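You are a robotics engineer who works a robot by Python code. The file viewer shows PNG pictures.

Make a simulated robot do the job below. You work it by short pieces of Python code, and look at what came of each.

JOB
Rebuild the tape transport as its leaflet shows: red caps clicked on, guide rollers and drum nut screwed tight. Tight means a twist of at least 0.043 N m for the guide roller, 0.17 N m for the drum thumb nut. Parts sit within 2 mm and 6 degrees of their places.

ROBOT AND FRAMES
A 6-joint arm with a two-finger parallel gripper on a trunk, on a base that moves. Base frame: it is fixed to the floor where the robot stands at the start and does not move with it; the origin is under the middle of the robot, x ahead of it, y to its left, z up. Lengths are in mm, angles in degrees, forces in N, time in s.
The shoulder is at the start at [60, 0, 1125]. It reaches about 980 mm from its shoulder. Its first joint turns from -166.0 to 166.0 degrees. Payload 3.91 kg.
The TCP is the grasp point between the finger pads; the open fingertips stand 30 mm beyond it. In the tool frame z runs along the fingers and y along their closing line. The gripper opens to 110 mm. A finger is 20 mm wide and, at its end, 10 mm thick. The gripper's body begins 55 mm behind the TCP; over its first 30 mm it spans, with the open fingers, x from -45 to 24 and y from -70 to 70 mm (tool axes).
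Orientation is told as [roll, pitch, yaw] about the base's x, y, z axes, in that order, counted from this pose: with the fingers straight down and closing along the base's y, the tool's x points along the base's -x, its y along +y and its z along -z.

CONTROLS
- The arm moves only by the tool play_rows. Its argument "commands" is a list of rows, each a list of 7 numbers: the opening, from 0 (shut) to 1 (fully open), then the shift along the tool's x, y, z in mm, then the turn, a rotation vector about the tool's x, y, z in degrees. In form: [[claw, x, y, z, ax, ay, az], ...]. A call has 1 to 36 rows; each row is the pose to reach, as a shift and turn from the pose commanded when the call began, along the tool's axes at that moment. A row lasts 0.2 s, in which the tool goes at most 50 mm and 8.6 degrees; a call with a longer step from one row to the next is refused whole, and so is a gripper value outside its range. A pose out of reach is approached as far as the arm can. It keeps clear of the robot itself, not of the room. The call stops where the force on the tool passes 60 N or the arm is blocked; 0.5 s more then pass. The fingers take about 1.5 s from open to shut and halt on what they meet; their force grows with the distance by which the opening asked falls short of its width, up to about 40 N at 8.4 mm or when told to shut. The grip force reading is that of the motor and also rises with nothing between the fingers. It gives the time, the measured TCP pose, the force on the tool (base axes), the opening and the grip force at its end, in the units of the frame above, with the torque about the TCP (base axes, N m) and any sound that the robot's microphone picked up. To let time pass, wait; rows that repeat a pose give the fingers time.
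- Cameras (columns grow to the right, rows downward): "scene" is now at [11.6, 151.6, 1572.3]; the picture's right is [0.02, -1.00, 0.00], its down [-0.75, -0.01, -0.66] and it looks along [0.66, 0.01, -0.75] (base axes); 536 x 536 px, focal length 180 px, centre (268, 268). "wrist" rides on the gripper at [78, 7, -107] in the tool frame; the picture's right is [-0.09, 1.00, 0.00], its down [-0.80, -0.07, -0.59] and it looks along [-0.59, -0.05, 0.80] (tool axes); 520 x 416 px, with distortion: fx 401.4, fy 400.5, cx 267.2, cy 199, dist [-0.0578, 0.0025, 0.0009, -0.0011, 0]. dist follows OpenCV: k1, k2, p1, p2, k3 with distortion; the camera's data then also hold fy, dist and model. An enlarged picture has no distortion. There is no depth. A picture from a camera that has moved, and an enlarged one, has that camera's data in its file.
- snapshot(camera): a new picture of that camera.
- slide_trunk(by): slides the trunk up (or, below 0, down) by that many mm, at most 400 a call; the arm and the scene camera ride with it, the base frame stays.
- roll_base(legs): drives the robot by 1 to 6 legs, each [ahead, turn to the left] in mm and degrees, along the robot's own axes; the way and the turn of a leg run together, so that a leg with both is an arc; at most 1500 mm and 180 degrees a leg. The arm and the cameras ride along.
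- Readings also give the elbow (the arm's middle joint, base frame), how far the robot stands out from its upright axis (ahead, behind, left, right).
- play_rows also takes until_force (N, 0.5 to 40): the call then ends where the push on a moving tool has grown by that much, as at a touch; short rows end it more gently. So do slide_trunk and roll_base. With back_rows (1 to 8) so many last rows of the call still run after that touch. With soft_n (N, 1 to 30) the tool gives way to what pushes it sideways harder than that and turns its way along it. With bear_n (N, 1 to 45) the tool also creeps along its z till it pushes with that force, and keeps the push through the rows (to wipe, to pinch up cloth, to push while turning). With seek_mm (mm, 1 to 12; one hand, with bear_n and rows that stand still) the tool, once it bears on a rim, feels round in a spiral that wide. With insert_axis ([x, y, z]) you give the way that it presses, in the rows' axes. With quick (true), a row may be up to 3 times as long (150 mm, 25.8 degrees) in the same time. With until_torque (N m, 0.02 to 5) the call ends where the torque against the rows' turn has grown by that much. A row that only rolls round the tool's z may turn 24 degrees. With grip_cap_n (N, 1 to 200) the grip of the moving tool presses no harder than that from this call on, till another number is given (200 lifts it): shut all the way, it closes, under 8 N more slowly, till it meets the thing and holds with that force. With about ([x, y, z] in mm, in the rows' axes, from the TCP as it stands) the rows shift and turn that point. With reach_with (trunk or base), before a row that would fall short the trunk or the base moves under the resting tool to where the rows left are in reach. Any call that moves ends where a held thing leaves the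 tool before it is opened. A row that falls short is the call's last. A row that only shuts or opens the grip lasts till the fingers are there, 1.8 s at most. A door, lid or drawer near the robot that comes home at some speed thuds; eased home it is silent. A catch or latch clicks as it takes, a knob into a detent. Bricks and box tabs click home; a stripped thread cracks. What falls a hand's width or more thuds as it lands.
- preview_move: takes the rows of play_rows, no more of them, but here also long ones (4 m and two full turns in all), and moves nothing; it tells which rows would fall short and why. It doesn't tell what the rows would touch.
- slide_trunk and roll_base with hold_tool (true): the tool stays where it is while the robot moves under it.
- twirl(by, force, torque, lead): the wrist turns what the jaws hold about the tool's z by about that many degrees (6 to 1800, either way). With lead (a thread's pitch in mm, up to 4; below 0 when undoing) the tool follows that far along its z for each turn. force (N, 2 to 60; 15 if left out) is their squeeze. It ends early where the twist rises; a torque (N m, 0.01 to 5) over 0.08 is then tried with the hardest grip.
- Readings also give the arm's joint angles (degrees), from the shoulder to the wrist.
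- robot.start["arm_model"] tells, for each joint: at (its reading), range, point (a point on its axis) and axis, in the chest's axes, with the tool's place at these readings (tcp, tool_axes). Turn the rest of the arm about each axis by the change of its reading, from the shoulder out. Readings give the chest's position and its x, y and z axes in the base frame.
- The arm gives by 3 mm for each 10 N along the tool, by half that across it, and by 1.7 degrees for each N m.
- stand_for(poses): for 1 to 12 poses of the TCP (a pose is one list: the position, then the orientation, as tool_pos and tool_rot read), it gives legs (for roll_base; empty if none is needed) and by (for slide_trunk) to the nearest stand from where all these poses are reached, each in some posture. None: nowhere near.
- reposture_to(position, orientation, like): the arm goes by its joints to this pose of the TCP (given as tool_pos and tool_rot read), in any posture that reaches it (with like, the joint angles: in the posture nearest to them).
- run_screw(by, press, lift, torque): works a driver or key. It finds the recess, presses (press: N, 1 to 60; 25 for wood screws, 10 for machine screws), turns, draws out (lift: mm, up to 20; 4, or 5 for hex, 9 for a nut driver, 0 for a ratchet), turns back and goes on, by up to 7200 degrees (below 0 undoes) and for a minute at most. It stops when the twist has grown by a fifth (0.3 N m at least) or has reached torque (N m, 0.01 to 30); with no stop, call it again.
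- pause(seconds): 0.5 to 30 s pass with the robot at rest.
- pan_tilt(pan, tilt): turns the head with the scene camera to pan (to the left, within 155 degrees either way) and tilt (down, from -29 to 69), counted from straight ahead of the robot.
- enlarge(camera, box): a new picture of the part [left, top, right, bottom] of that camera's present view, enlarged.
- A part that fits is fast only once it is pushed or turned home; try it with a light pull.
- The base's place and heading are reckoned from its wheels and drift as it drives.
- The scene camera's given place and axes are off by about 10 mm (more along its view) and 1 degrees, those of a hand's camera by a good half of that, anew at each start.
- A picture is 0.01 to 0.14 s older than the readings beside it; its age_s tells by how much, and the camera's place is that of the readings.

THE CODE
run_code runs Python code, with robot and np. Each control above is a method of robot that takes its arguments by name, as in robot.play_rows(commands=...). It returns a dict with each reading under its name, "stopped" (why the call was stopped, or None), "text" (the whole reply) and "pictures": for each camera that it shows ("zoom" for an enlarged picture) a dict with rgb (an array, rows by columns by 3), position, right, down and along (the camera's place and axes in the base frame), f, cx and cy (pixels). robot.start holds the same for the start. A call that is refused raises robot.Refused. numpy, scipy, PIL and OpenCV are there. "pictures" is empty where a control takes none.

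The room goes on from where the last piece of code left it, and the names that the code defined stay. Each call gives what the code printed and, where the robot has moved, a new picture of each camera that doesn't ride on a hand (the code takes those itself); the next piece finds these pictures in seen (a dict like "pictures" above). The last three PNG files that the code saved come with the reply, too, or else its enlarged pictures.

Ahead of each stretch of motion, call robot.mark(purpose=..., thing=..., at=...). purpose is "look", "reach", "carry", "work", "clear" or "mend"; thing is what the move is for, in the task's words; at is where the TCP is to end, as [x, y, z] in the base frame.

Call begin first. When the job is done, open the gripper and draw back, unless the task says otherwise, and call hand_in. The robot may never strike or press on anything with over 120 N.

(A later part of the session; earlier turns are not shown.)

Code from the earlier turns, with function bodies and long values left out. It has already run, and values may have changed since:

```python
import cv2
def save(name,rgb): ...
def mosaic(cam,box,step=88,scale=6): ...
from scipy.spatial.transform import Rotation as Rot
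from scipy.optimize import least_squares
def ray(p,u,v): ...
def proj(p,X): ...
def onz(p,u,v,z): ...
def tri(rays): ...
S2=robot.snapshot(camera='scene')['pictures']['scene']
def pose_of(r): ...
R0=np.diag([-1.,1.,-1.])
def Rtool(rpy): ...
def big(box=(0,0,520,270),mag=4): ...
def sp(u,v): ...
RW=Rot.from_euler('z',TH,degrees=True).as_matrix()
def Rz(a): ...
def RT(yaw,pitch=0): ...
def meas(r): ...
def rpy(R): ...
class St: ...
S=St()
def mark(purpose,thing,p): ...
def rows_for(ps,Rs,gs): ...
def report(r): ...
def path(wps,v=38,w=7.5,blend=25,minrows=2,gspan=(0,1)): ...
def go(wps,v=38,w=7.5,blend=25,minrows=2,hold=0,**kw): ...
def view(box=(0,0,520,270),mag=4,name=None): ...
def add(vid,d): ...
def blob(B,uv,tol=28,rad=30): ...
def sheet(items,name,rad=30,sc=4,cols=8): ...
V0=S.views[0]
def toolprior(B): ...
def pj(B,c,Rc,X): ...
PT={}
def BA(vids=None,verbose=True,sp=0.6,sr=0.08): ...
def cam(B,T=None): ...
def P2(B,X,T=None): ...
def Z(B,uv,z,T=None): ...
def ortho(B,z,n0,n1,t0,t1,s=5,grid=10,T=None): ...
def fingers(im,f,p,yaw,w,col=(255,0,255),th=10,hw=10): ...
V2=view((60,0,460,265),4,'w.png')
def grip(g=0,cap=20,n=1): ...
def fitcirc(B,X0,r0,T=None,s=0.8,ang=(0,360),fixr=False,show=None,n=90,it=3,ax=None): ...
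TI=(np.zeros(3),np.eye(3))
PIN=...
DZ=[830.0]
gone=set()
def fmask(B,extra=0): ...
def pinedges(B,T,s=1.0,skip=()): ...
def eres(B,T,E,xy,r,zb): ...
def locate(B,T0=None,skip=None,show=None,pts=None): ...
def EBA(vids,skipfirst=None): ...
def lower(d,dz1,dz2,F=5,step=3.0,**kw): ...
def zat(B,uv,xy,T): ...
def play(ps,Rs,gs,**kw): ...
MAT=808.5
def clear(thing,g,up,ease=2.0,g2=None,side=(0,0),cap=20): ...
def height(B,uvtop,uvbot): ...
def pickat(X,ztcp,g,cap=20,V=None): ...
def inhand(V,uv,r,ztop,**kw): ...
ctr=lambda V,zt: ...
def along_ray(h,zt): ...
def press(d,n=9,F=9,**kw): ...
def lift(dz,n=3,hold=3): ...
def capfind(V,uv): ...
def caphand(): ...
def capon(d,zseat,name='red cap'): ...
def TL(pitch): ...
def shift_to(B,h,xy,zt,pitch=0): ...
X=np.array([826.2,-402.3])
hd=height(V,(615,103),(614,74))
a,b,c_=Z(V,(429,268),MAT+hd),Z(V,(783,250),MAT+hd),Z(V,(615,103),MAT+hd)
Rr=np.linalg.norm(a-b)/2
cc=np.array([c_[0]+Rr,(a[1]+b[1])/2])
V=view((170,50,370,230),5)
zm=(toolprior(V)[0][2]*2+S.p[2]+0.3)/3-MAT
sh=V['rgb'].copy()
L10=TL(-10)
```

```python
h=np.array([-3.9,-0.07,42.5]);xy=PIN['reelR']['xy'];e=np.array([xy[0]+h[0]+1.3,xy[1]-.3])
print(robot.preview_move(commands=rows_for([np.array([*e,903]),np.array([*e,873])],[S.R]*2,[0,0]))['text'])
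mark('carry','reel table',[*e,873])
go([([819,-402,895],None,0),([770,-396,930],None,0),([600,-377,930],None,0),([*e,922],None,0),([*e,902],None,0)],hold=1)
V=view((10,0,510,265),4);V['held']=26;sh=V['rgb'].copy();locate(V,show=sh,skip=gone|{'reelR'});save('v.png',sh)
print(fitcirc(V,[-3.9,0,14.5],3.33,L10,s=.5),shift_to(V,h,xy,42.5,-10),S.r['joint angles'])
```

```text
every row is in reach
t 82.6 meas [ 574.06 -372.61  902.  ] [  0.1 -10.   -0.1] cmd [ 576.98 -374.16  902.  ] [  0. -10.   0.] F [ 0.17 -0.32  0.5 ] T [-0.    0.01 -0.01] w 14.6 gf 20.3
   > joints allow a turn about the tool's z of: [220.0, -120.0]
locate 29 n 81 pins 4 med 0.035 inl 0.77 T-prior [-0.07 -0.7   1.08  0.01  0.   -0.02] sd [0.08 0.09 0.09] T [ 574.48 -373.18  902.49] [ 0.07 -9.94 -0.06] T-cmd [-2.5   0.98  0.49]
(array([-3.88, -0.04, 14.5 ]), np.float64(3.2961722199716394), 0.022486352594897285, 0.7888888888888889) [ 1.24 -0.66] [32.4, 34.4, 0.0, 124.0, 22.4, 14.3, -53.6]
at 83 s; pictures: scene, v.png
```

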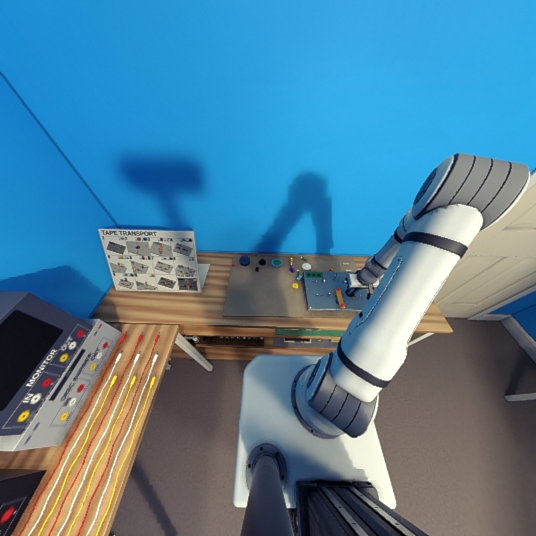

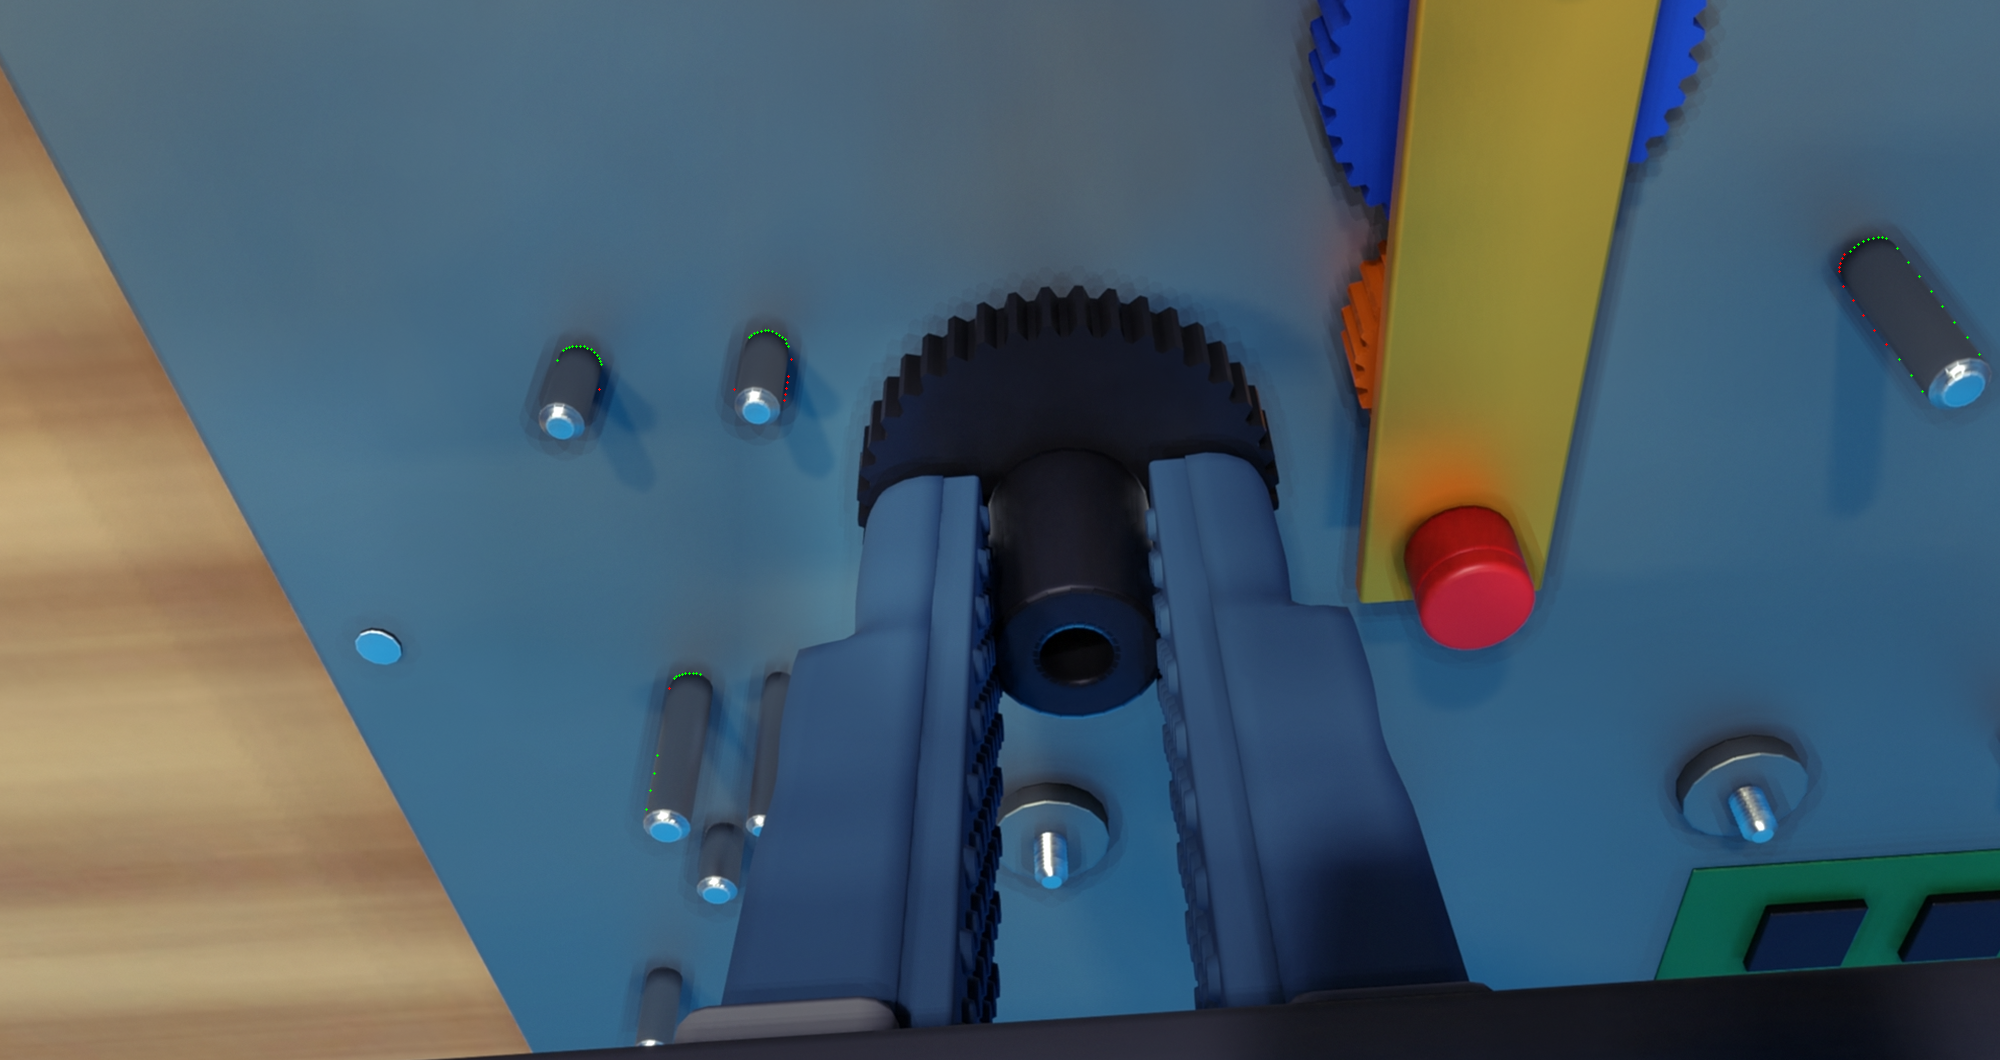

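```python
pts=dict(scrR=(378,647),gR=(1051,881),gL=(1763,835),pcb1=(1693,869),bR1=(757,411),bR2=(560,427),reelL=(1960,389),pinch=(665,831),hRb=(716,895))
print((P2(V,np.array([PT[k] for k in pts]))-np.array(list(pts.values()))).round(1).tolist());add(V['id'],pts)
locate(V,skip=gone|{'reelR'},pts=pts);d=shift_to(V,h,xy,42.5,-10);print(d)
def sink(d,zgo,F=8,step=4.0,over=2.0):
    """correct sideways in the first rows, then go straight down by zgo (+over)"""
    ps=[S.p+[d[0],d[1],-0.8],S.p+[d[0],d[1],-2.5]];z=2.5
    while z<zgo+over-1e-6:
        z=min(z+(step if 7<z<zgo-5 else 2.2),zgo+over);ps.append(S.p+[d[0],d[1],-z])
    ps.append(ps[-1])
    return play(ps,[S.R]*len(ps),[S.g]*len(ps),until_force=F)
sink(d,V['T'][0][2]-42.5-DZ[0])
gone.add('reelR')
V=view((10,0,510,265),4);V['held']=26;locate(V);save('v.png',V['rgb'][200:900,600:1500])
```

```text
[[0.5, -0.3], [0.8, -1.3], [-1.3, -1.5], [0.4, -1.0], [-0.3, -0.6], [1.2, -1.2], [2.5, 0.6], [1.5, -0.8], [0.8, -3.0]]
locate 29 n 83 pins 4 med 0.054 inl 0.75 T-prior [ 0.01 -0.66  1.06  0.02  0.06 -0.02] sd [0.07 0.08 0.08] T [ 574.56 -373.15  902.47] [ 0.08 -9.88 -0.05] T-cmd [-2.42  1.01  0.47]
[ 1.21 -0.7 ]
t 84.2 meas [ 577.18 -374.84  900.5 ] [  0.1 -10.   -0.1] cmd [ 578.19 -374.86  900.5 ] [  0. -10.   0.] F [0.11 0.85 1.  ] T [ 0.   -0.01  0.02] w 14.6 gf 20.6
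   > joints allow a turn about the tool's z of: [230.0, -120.0]
   > stopped in row 5: the force on the tool changed by as much as was asked; the commanded pose now lies on the row's line, as far along as the tool got
locate 30 n 78 pins 4 med 0.024 inl 0.79 T-prior [-0.38  0.15 -0.13 -0.01  0.01  0.03] sd [0.08 0.09 0.1 ] T [ 576.74 -374.08  899.8 ] [ 0.04 -9.96 -0.04] T-cmd [-1.45  0.77 -0.7 ]
at 84 s; pictures: scene, v.png
```

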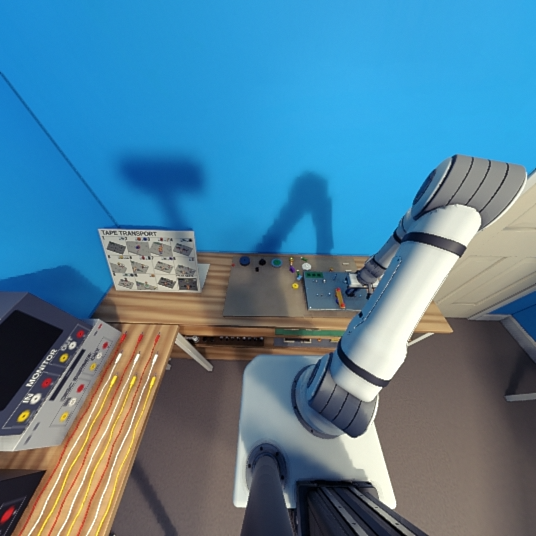

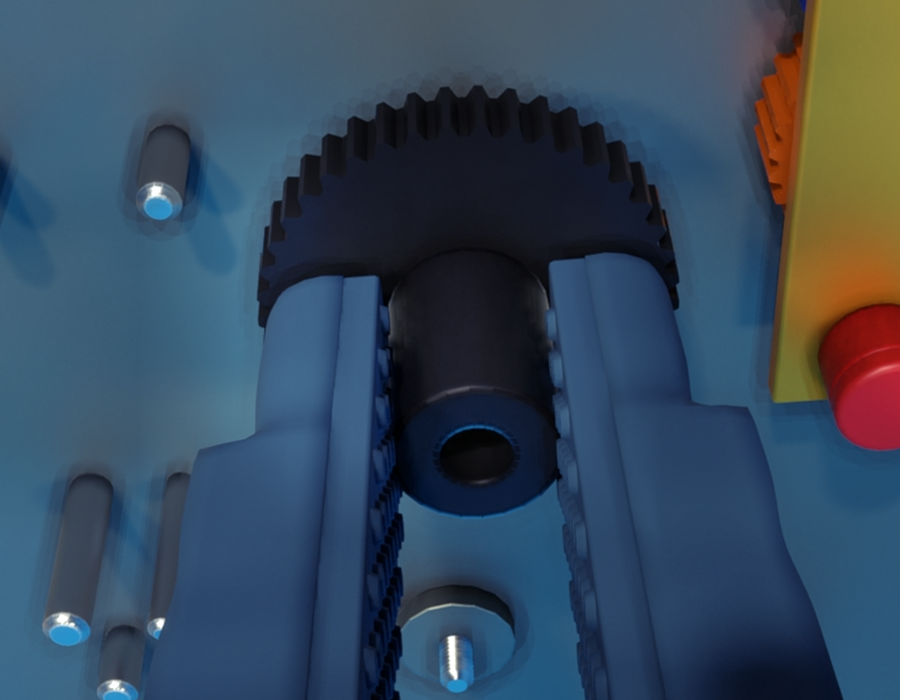

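```python
d=shift_to(V,h,xy,42.5,-10);print(d)
def sink(d,zgo,F=11,step=4.0,over=2.0,first=(0,0.4,1.2,2.4,4)):
    ps=[S.p+[d[0],d[1],-z] for z in first];z=first[-1]
    while z<zgo+over-1e-6:
        z=min(z+(step if 7<z<zgo-5 else 2.2),zgo+over);ps.append(S.p+[d[0],d[1],-z])
    ps.append(ps[-1])
    return play(ps,[S.R]*len(ps),[S.g]*len(ps),until_force=F)
sink(d,V['T'][0][2]-42.5-DZ[0],over=1.2)
V=view((10,0,510,265),4);V['held']=26;locate(V);save('v.png',V['rgb'][200:900,600:1500])
```

```text
[-1.03  0.27]
t 87.2 meas [ 574.64 -374.51  873.3 ] [  0.1 -10.1  -0.1] cmd [ 577.16 -374.59  872.46] [  0. -10.   0.] F [-1.38  0.39  4.9 ] T [ 0.   -0.04 -0.02] w 14.5 gf 20.7
   > joints allow a turn about the tool's z of: [230.0, -110.0]
locate 31 n 62 pins 4 med 0.057 inl 0.73 T-prior [ 0.    0.84  1.02  0.03 -0.01 -0.01] sd [0.11 0.08 0.11] T [ 574.99 -373.77  874.  ] [  0.06 -10.04  -0.07] T-cmd [-2.17  0.82  1.54]
at 87 s; pictures: scene, v.png
```

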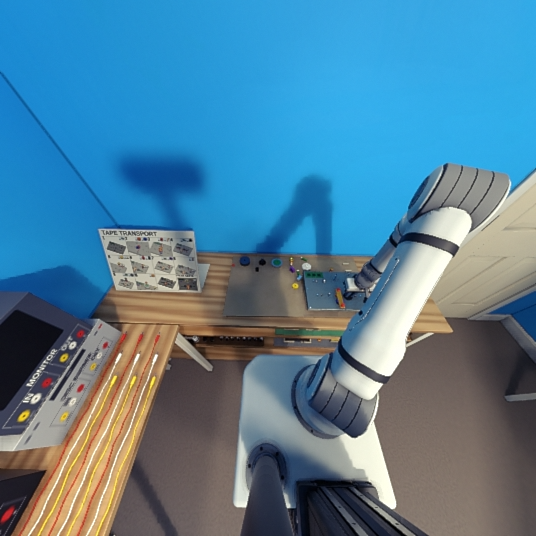

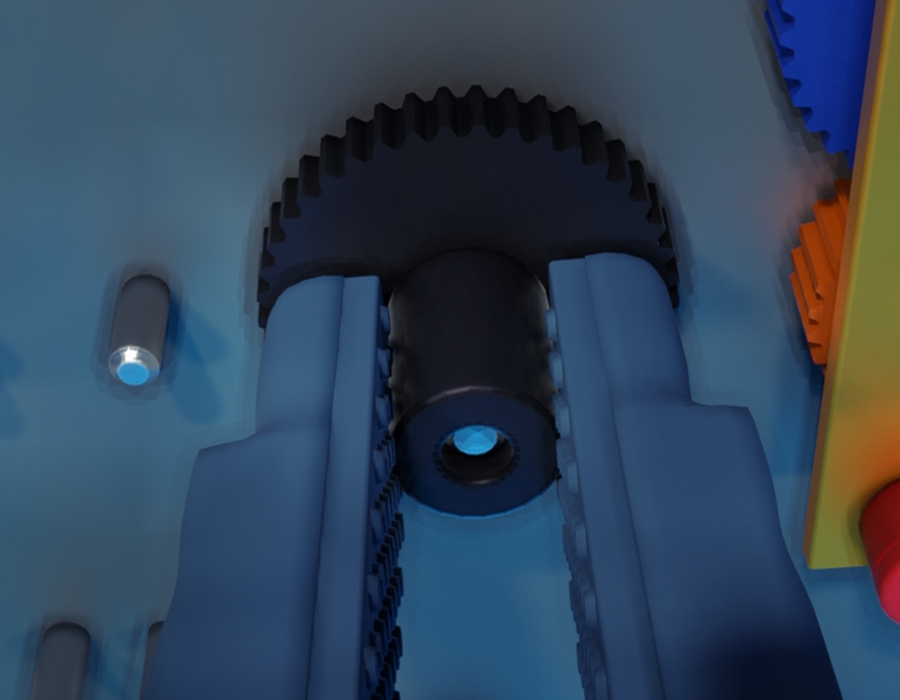

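```python
SM=dict(f=180.1*12,cx=(268-220)*12+.5,cy=(268-245)*12+.5,rgb=cv2.resize(P2m,None,fx=2,fy=2) if 'P2m' in dir() else None)
kn=[((1050,523),PT['scrL']),((1739,540),PT['scrR']),((1398,347),PT['drum']),((1241,396),PT['pcb1']),((1029,392),PT['pcb3']),((904,490),[644.5,-132.2,818.5]),((1040,250),[776,-205.1,821.5]),((1246,235),[790.3,-302.3,818.5]),((1441,292),[758,-385.2,818.5]),((857,167),[828.3,-125,818.5]),((913,606),[592.7,-132,812.5]),((910,792),[511.3,-123.7,812.5]),((1082,745),[522,-187.5,830.8]),((1471,722),PT['postF']),((682,208),[797.4,-42.6,822.5]),((1587,252),[781.9,-459.6,818.5]),((1452,157),[824,-402,836.5])]
c0=RW.T@S2['position'];Rc0=RW.T@np.stack([S2['right'],S2['down'],S2['along']],1)
uv=np.array([k[0] for k in kn],float);XX=np.array([k[1] for k in kn],float)
f=lambda x:np.r_[(pj(SM,c0+x[:3],Rc0@Rot.from_rotvec(x[3:],degrees=True).as_matrix(),XX)-uv).ravel()/1.5,x[:3]/15,x[3:]/2]
s=least_squares(f,np.zeros(6),loss='soft_l1');print(s.x,(s.fun[:-6]*1.5).round(1))
cS=c0+s.x[:3];RS=Rc0@Rot.from_rotvec(s.x[3:],degrees=True).as_matrix()
def ZS(uv,z):
    d=RS@[(uv[0]-SM['cx'])/SM['f'],(uv[1]-SM['cy'])/SM['f'],1];return cS+d*(z-cS[2])/d[2]
for k,q,hh in[('reelL',(507,174),28),('pinch',(444,280),20),('drumlow',(295,181),20),('capL',(157,234),10),('drumup',(682,208),14),('guide1',(855,201),30),('purple',(866,281),20),('grey',(952,388),22)]: print(k,ZS(q,MAT+hh))
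```

```text
[ 5.19  2.56 -1.75 -1.54  0.92 -0.09] [ 0.1 -0.4 -0.4 -0.5 -0.4  0.7  1.1  2.  -1.4  0.5  0.1  1.1 -0.7 -0.1 -1.7 -1.1 -0.4 -1.3 -2.1  0.2 -0.1 -0.2  0.3 -1.6  0.7 -0.2  0.1  0.2  0.7 -0.2  2.3
  1.1  2.2  0.2]
reelL [804.    38.61 836.5 ]
pinch [746.93  65.03 828.5 ]
drumlow [804.84 136.68 828.5 ]
capL [779.85 198.44 818.5 ]
drumup [797.24 -42.33 822.5 ]
guide1 [ 788.95 -119.95  838.5 ]
purple [ 750.14 -123.16  828.5 ]
grey [ 689.74 -155.15  830.5 ]
at 87 s; pictures: none, as the robot has not moved
```

```python
clear('reel table',25,40,ease=1.2)
X=np.array([804,38.6]);mark('reach','reel table',[*X,850])
go([([600,-310,930],RT(0,-7),26),([785,10,925],RT(0),26),([*X,897],None,26)],v=44,hold=1)
V=view((10,0,510,265),4,'v.png');Vh=V
```

```text
t 88.9 meas [ 576.62 -373.98  912.7 ] [  0.  -10.2  -0.2] cmd [ 577.16 -374.59  913.66] [  0. -10.   0.] F [ 0.25 -0.59  0.5 ] T [0.05 0.01 0.  ] w 25.3 gf 0.2
   > joints allow a turn about the tool's z of: [220.0, -120.0]
t 92.2 meas [803.28  39.27 895.3 ] [-0.1  0.  -0.1] cmd [804.   38.6 897. ] [0. 0. 0.] F [-0.83  0.78 -0.5 ] T [-0.03  0.04 -0.01] w 25.3 gf 0.0
   > joints allow a turn about the tool's z of: [150.0, -190.0]
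at 92 s; pictures: scene, v.png
```

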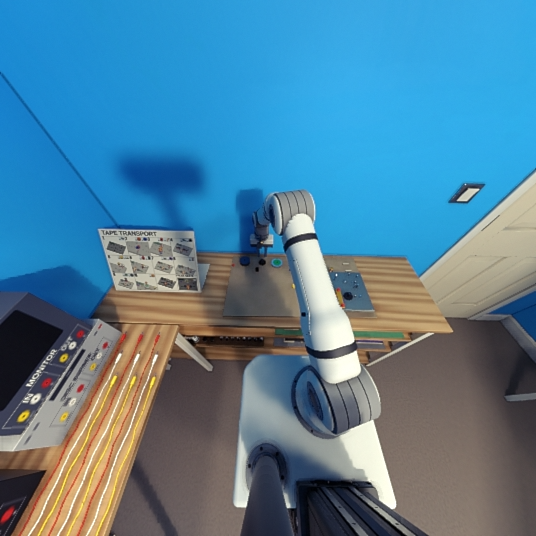

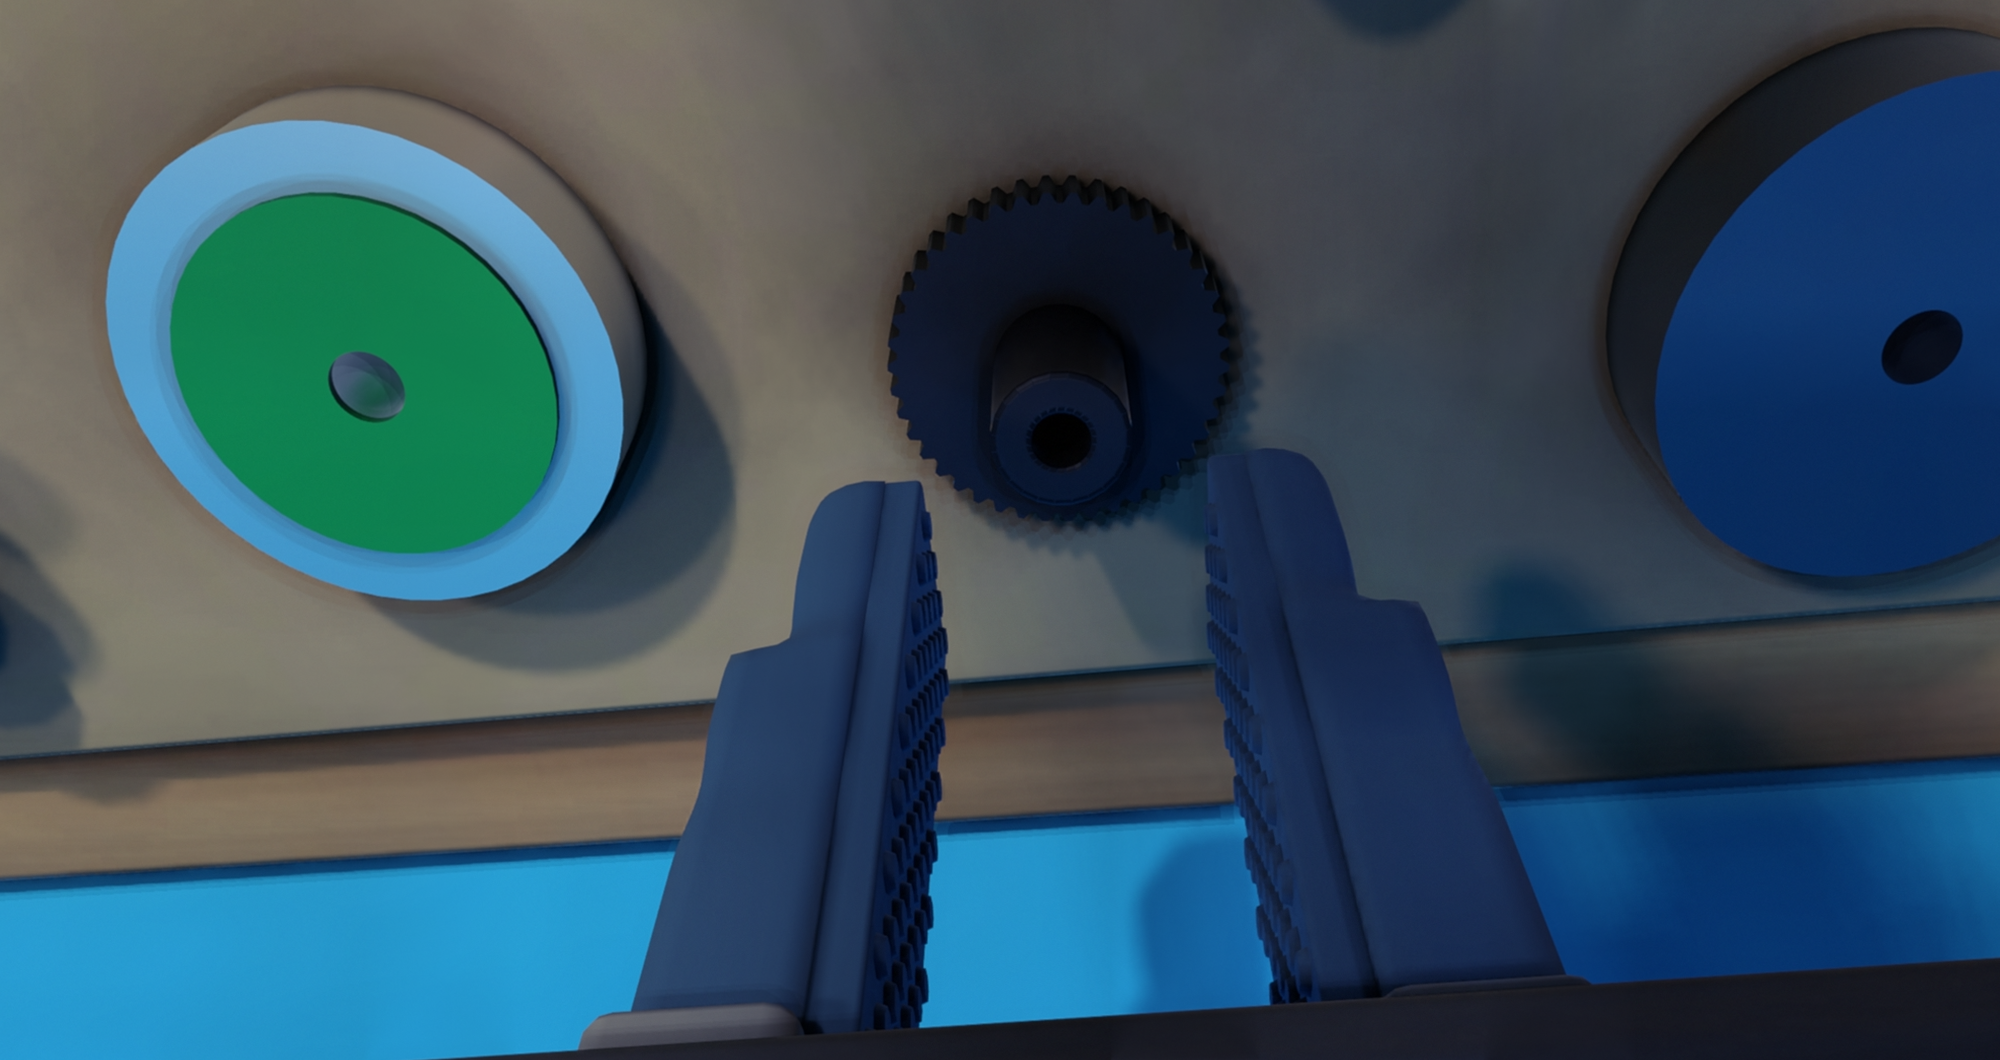

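```python
Vdr=V
b=fitcirc(V,[797,-42.5,MAT],27,ang=(115,190),s=2.5);print('drumup base',b)
for hh in(14,16,18): print(hh,fitcirc(V,Z(V,(366,386),MAT+hh),27.5,s=2.5))
b=fitcirc(V,[805,137,MAT],27,ang=(190,275),s=2.5);print('drumlow base',b)
for hh in(18,20,22): print(hh,fitcirc(V,Z(V,(1922,347),MAT+hh),4.3,s=1))
X,rr,_,_=fitcirc(V,Z(V,(1061,439),MAT+28),3.3);print(X,rr,toolprior(V)[0]-S.p,Z(V,(1074,175),MAT))
pickat(X,850,25,cap=22)
V=view((170,50,370,230),5);Vg=V
zm=(toolprior(V)[0][2]*2+S.p[2]+0.3)/3-MAT;print(zm);sh=V['rgb'].copy()
a=fitcirc(V,[0,0,zm-28],3.33,TI,s=1.5,show=sh);b=fitcirc(V,[0,0,zm-8],8,TI,s=1.5,ang=(-60,60),fixr=True,show=sh);print(a,b)
save('v.png',np.clip(sh.astype(float)**0.7*5.2,0,255))
```

```text
drumup base (array([792.81, -39.44, 808.5 ]), np.float64(25.365759509307413), 0.07631246337835762, 0.6444444444444445)
14 (array([796.19, -42.81, 822.5 ]), np.float64(29.6436122308448), 0.011286619232983242, 1.0)
16 (array([795.43, -41.88, 824.5 ]), np.float64(29.316832815032736), 0.010394520770605098, 1.0)
18 (array([794.67, -40.95, 826.5 ]), np.float64(28.990009591184297), 0.010525170719510868, 1.0)
drumlow base (array([805.93, 136.25, 808.5 ]), np.float64(29.39168096248814), 0.011690263423131952, 1.0)
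18 (array([806.74, 137.27, 826.5 ]), np.float64(4.372750624534321), 0.01861226068363342, 1.0)
20 (array([805.84, 136.19, 828.5 ]), np.float64(4.323702015872943), 0.00035705013655995543, 1.0)
22 (array([804.95, 135.12, 830.5 ]), np.float64(4.274433095923368), 0.00094134190181272, 1.0)
[804.59  38.44 836.5 ] 3.323030164411712 [-0.46  0.56 -0.91] [784.02  42.09 808.5 ]
t 93.4 meas [803.2   39.54 850.  ] [-0.2 -0.1  0. ] cmd [805.04  37.89 850.91] [0. 0. 0.] F [-0.04  0.14 -1.2 ] T [-0.   -0.02  0.  ] w 25.3 gf 0.1
   > joints allow a turn about the tool's z of: [150.0, -180.0]
t 94.5 meas [802.8   39.64 849.7 ] [ 0.   0.  -0.1] cmd [805.04  37.89 850.91] [0. 0. 0.] F [-0.08  0.27  0.  ] T [-0.01  0.03  0.  ] w 14.7 gf 19.3
   > mean force: [0.19, 0.03, 0.33]
   > joints allow a turn about the tool's z of: [150.0, -180.0]
42.024693359753314
(array([ 0.28, -0.17, 14.02]), np.float64(3.6114775008275704), 0.11251951860390075, 0.5) (array([ 0.96, -0.07, 34.02]), 8, 0.02947716210010176, 0.8888888888888888)
at 95 s; pictures: scene, v.png
```

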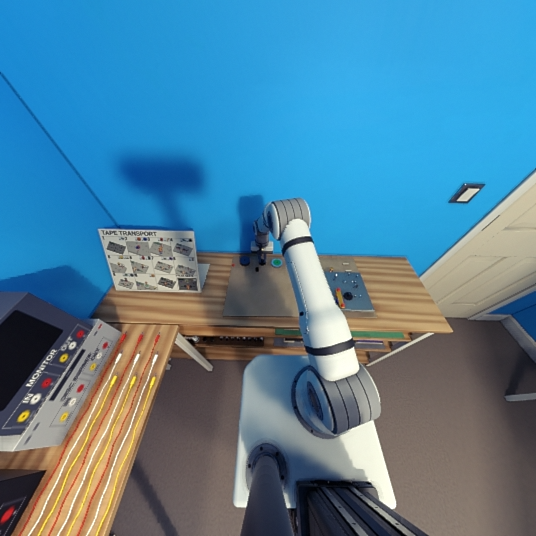

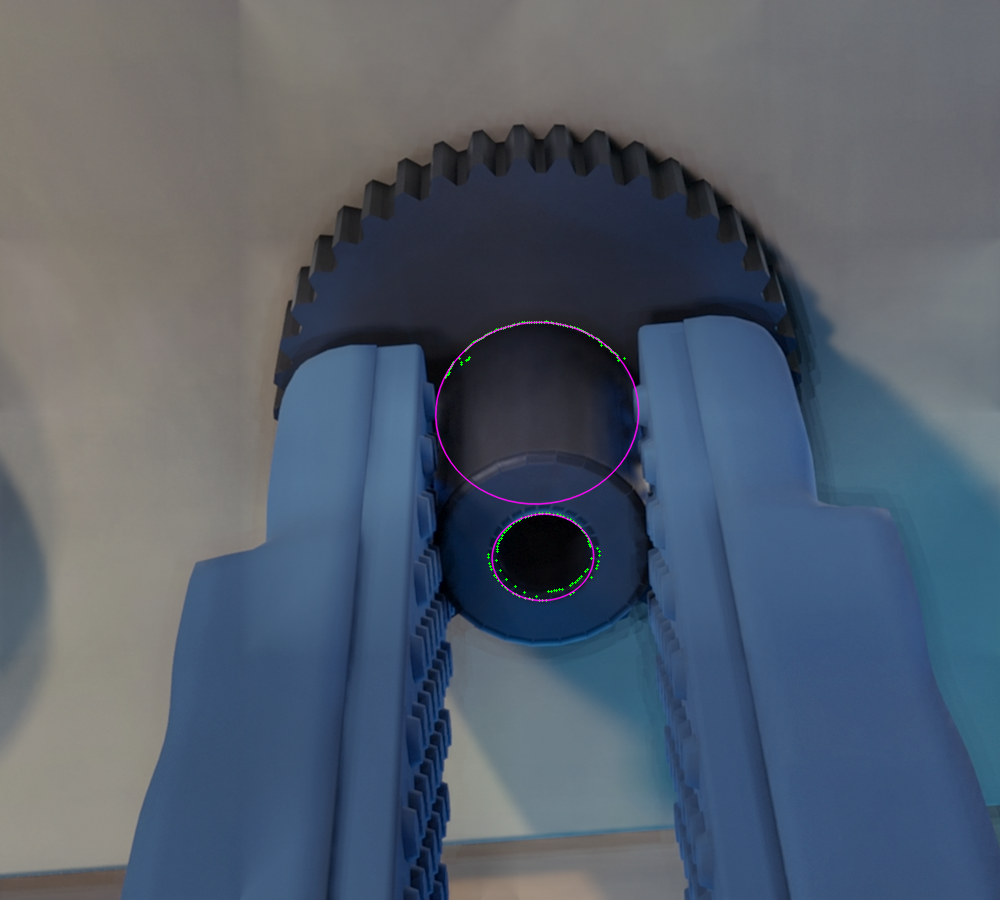

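```python
h=np.array([0.5,-0.08,42.7]);xy=PIN['reelL']['xy'];e=np.array([xy[0]+h[0]+1.3,xy[1]-.4])
mark('carry','reel table',[*e,873.5])
go([([803,36,895],None,0),([765,-15,925],None,0),([600,-255,928],None,0),([*e,920],None,0),([*e,902],None,0)],v=44,hold=1)
V=view((10,0,510,265),4);V['held']=24;sh=V['rgb'].copy();locate(V,show=sh,skip=gone|{'reelL'});save('v.png',sh)
print(fitcirc(V,[0.6,0,34.7],8,TI,s=.7,ang=(-60,60),fixr=True),shift_to(V,h,xy,42.7))
```

```text
t 97.7 meas [ 580.37 -280.76  900.6 ] [-0.1 -0.1 -0. ] cmd [ 582.42 -282.2   902.  ] [0. 0. 0.] F [-0.8  0.2  0.4] T [-0.01  0.    0.01] w 14.7 gf 19.5
   > joints allow a turn about the tool's z of: [190.0, -150.0]
locate 34 n 161 pins 7 med 0.036 inl 0.89 T-prior [ 0.57 -0.43  0.08  0.01  0.03  0.03] sd [0.07 0.09 0.1 ] T [ 581.25 -281.51  901.33] [-0.13 -0.03  0.06] T-cmd [-1.17  0.69 -0.67]
(array([ 0.58, -0.03, 34.7 ]), 8, 0.1614475620479947, 0.4444444444444444) [-0.15 -0.11]
at 98 s; pictures: scene, v.png
```

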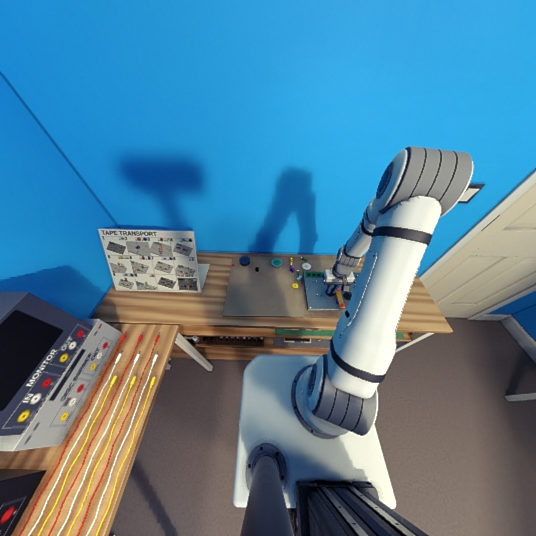

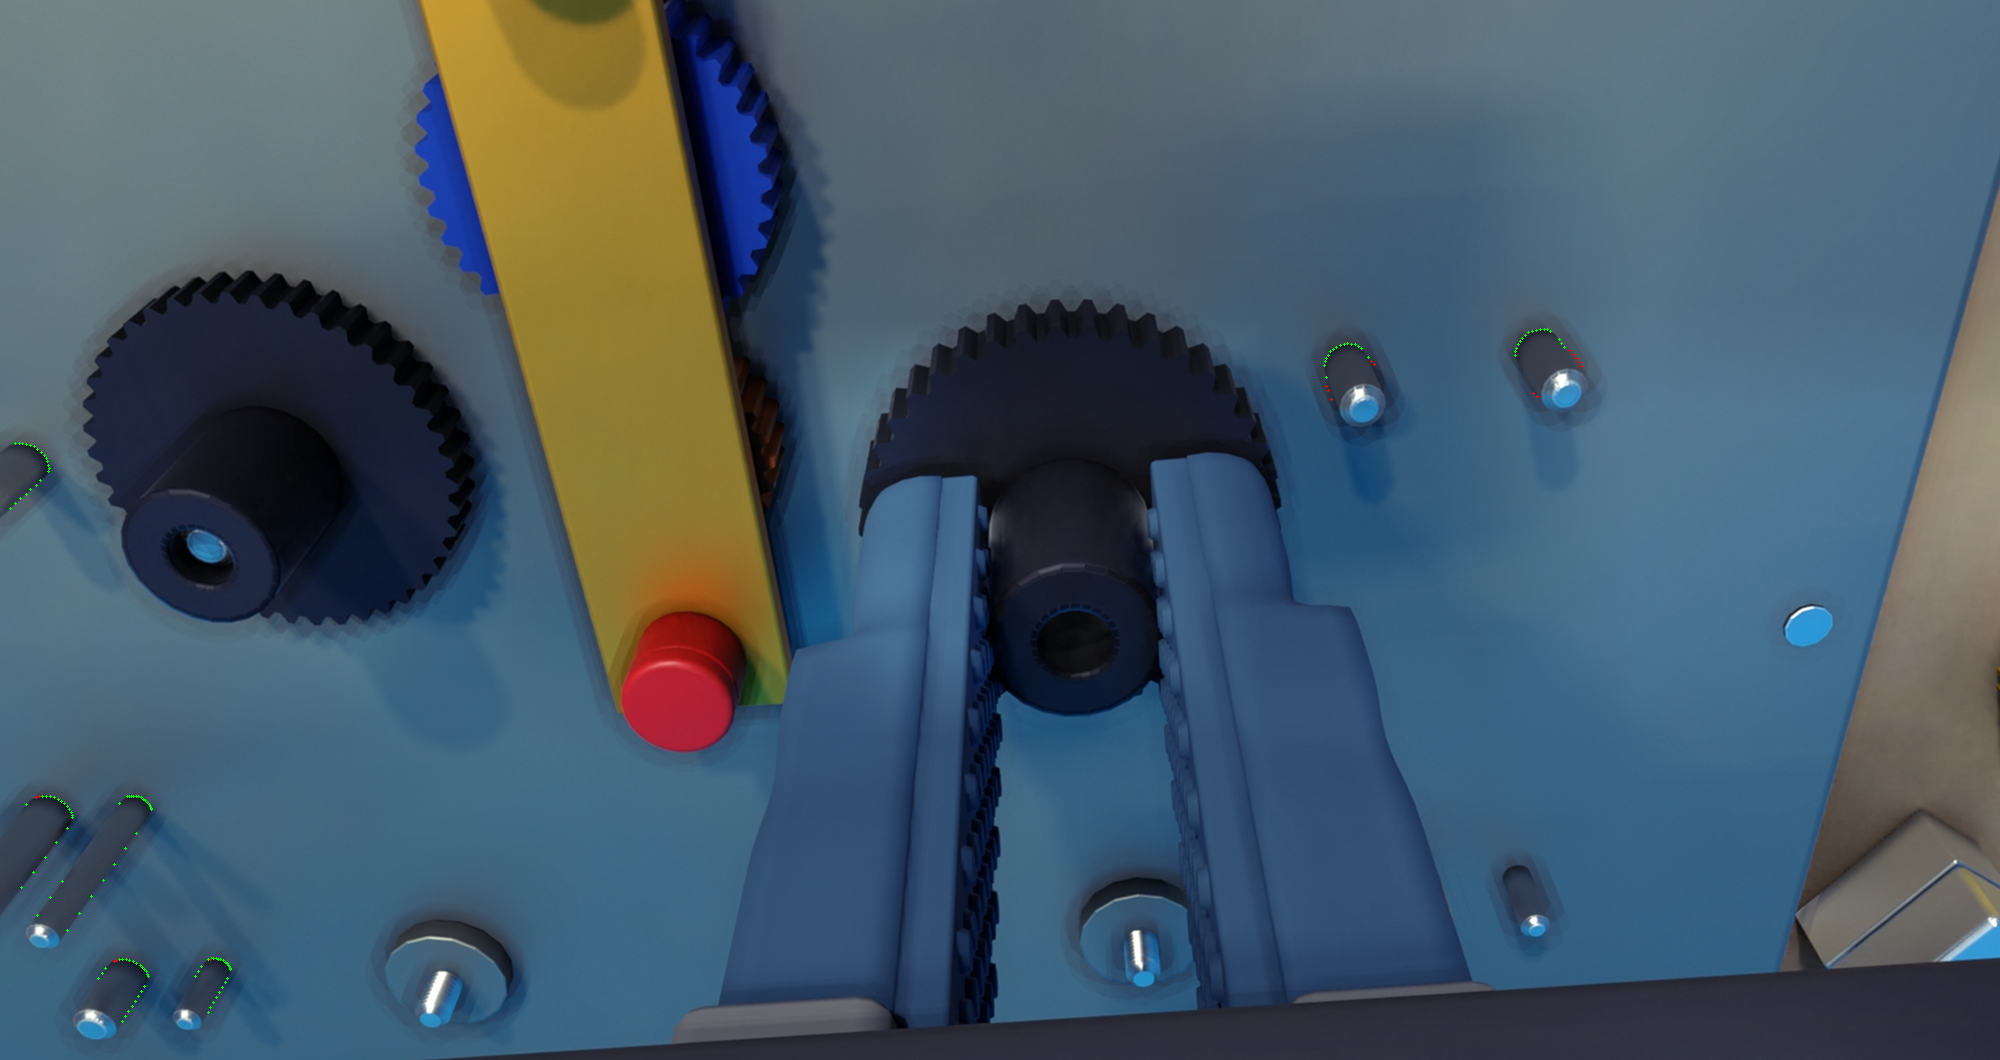

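```python
add(V['id'],dict(gR=(431,1019),gL=(1144,979),scrL=(1808.5,625.5),hLs=(1536,928),bL1=(1363,408),bL2=(1567,394),hRb=(92,1028),hRs=(185,1022),capstan=(40,939),reelR=(206,546)))
press((0.2,-0.1),13,F=8)
gone.add('reelL')
V=view((10,0,510,265),4);V['held']=24;locate(V);save('v.png',V['rgb'][200:900,600:1500])
```

```text
t 100.7 meas [ 582.11 -282.81  872.6 ] [-0.1 -0.1 -0. ] cmd [ 582.62 -282.3   872.6 ] [0. 0. 0.] F [0.09 0.18 3.1 ] T [0.01 0.03 0.  ] w 14.7 gf 19.6
   > mean force: [-0.14, -0.15, 0.25]
   > joints allow a turn about the tool's z of: [190.0, -150.0]
locate 35 n 65 pins 3 med 0.038 inl 0.74 T-prior [-0.64  0.47 -0.26  0.01  0.   -0.  ] sd [0.08 0.08 0.12] T [ 581.28 -281.62  872.68] [-0.07 -0.05  0.03] T-cmd [-1.34  0.68  0.08]
at 101 s; pictures: scene, v.png
```

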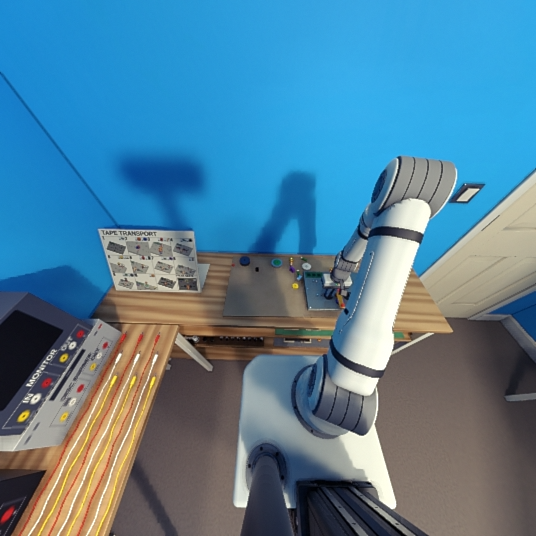

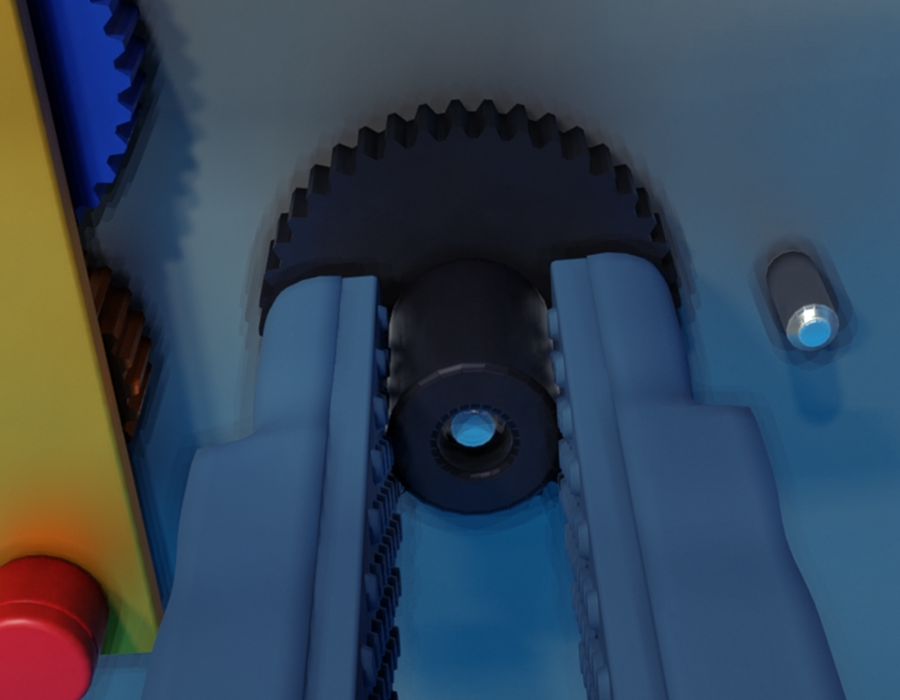

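```python
clear('reel table',25,40,ease=0.8)
im,f=ortho(V0,817,620,880,-260,-70,5)
fingers(im,f,(725.5,-155.7),2.9,20);fingers(im,f,(831,-200.5),30,38)
save('o.png',im)
print('deck edge',Z(V0,(1213,600),830.5),Z(V0,(1223,400),830.5),Z(V0,(1219,600),808.5))
print('purple top',[Z(V0,q,MAT+20).round(1).tolist() for q in[(1345,648),(1377,624),(1429,688),(1397,707)]],'base',[Z(V0,q,MAT).round(1).tolist() for q in[(1335,620),(1369,598)]])
print('grey base',[Z(V0,q,MAT).round(1).tolist() for q in[(1248,500),(1298,435),(1331,456)]],'top',[Z(V0,q,MAT+22).round(1).tolist() for q in[(1262,534),(1314,473),(1347,492),(1296,555)]])
```

```text
t 102.5 meas [ 582.51 -281.22  911.6 ] [-0.  -0.1 -0.1] cmd [ 582.62 -282.3   913.4 ] [0. 0. 0.] F [-0.35  0.19  1.3 ] T [-0.04 -0.   -0.01] w 24.7 gf 0.0
   > joints allow a turn about the tool's z of: [190.0, -150.0]
deck edge [ 715.8  -179.65  830.5 ] [ 650.16 -178.5   830.5 ] [ 729.17 -174.03  808.5 ]
purple top [[738.4, -137.1, 828.5], [730.3, -127.7, 828.5], [756.1, -108.9, 828.5], [762.7, -118.5, 828.5]] base [[740.2, -135.9, 808.5], [732.8, -125.5, 808.5]]
grey base [[693.9, -166.0, 808.5], [673.4, -151.7, 808.5], [681.2, -141.3, 808.5]] top [[694.1, -165.5, 830.5], [675.3, -151.2, 830.5], [682.4, -141.1, 830.5], [702.2, -154.9, 830.5]]
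at 103 s; pictures: scene, o.png
```

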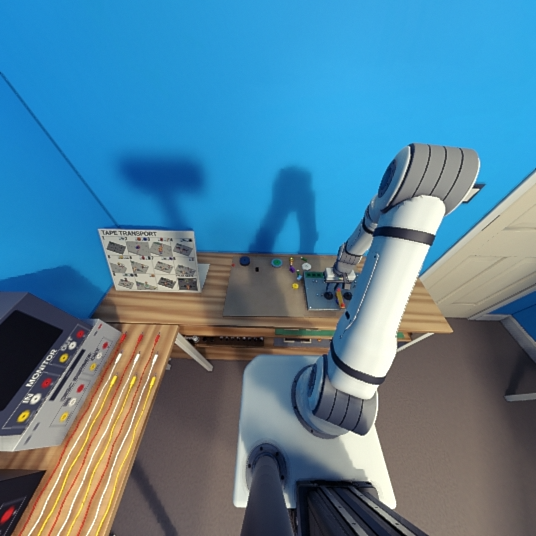

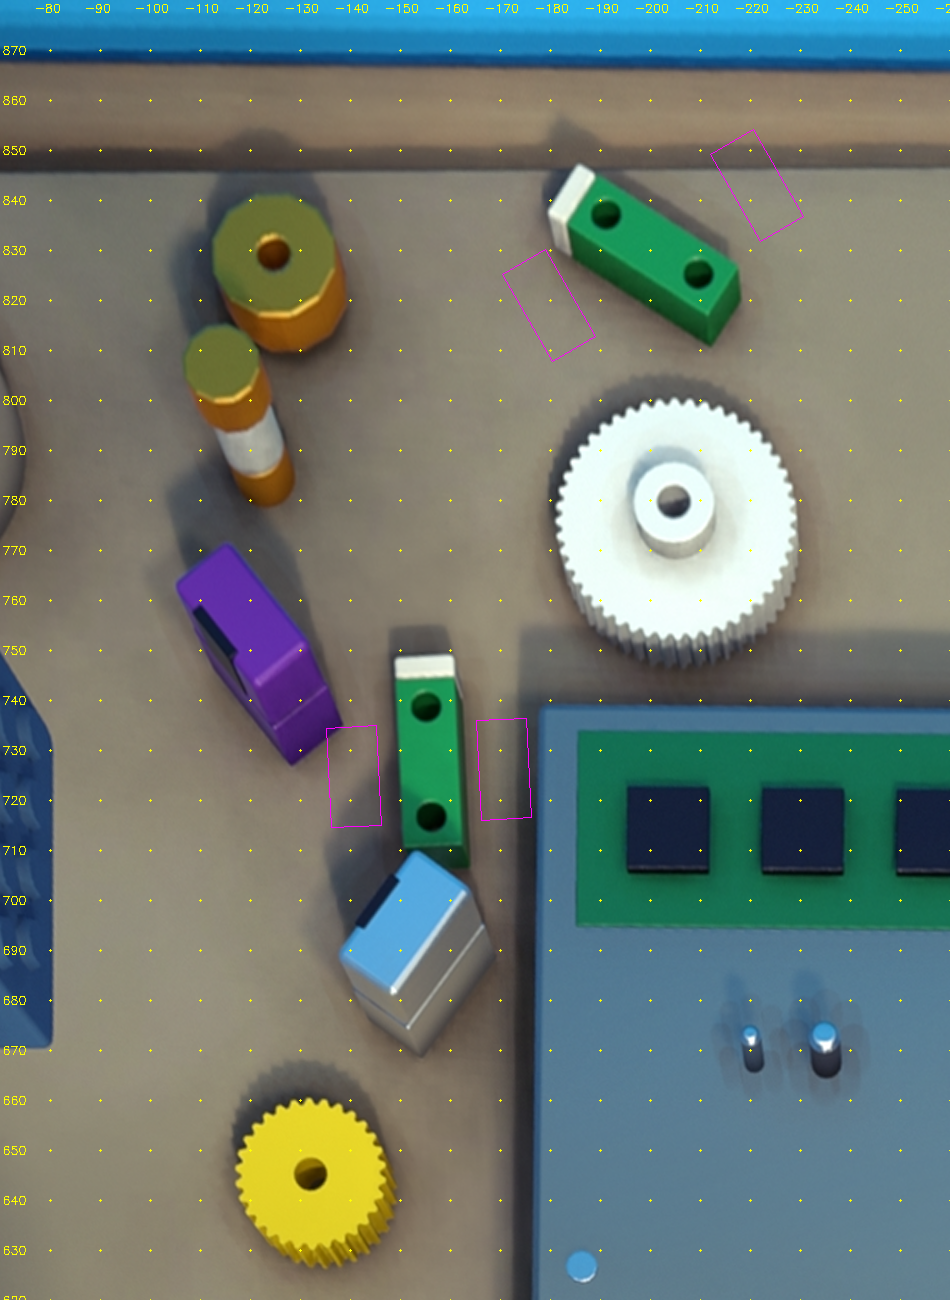

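```python
def onx(B,uv,x):
    c,Rc=cam(B,TI);d=Rc@[(uv[0]-B['cx'])/B['f'],(uv[1]-B['cy'])/B['f'],1];return c+d*(x-c[0])/d[0]
for xx in(9.6,6): print([onx(V2,q,xx).round(1).tolist() for q in[(678,485),(570,515),(541,642),(480,658),(445,795),(367,1015)]],V2['w'])
X=np.array([722,-155.9]);mark('reach','brake',[*X,840.5])
go([([620,-245,920],None,22),([710,-165,912],RT(2.9),19),([*X,888],None,19)],hold=1)
V=view((110,0,430,265),4,'v.png');Vh=V
```

```text
[[9.6, -17.6, 30.2], [9.6, -27.3, 25.8], [9.6, -26.8, 3.6], [9.6, -31.6, 1.9], [9.6, -31.0, -16.4], [9.6, -31.6, -38.3]] 33.7
[[6.0, -18.6, 37.6], [6.0, -28.9, 33.0], [6.0, -28.4, 9.7], [6.0, -33.4, 7.8], [6.0, -32.7, -11.5], [6.0, -33.4, -34.6]] 33.7
t 104.6 meas [ 721.44 -154.98  887.9 ] [ 0.  -0.1  3. ] cmd [ 722.  -155.9  888. ] [0.  0.  2.9] F [-0.67  0.02  0.4 ] T [ 0.    0.   -0.02] w 19.5 gf 0.1
   > joints allow a turn about the tool's z of: [170.0, -170.0]
at 105 s; pictures: scene, v.png
```

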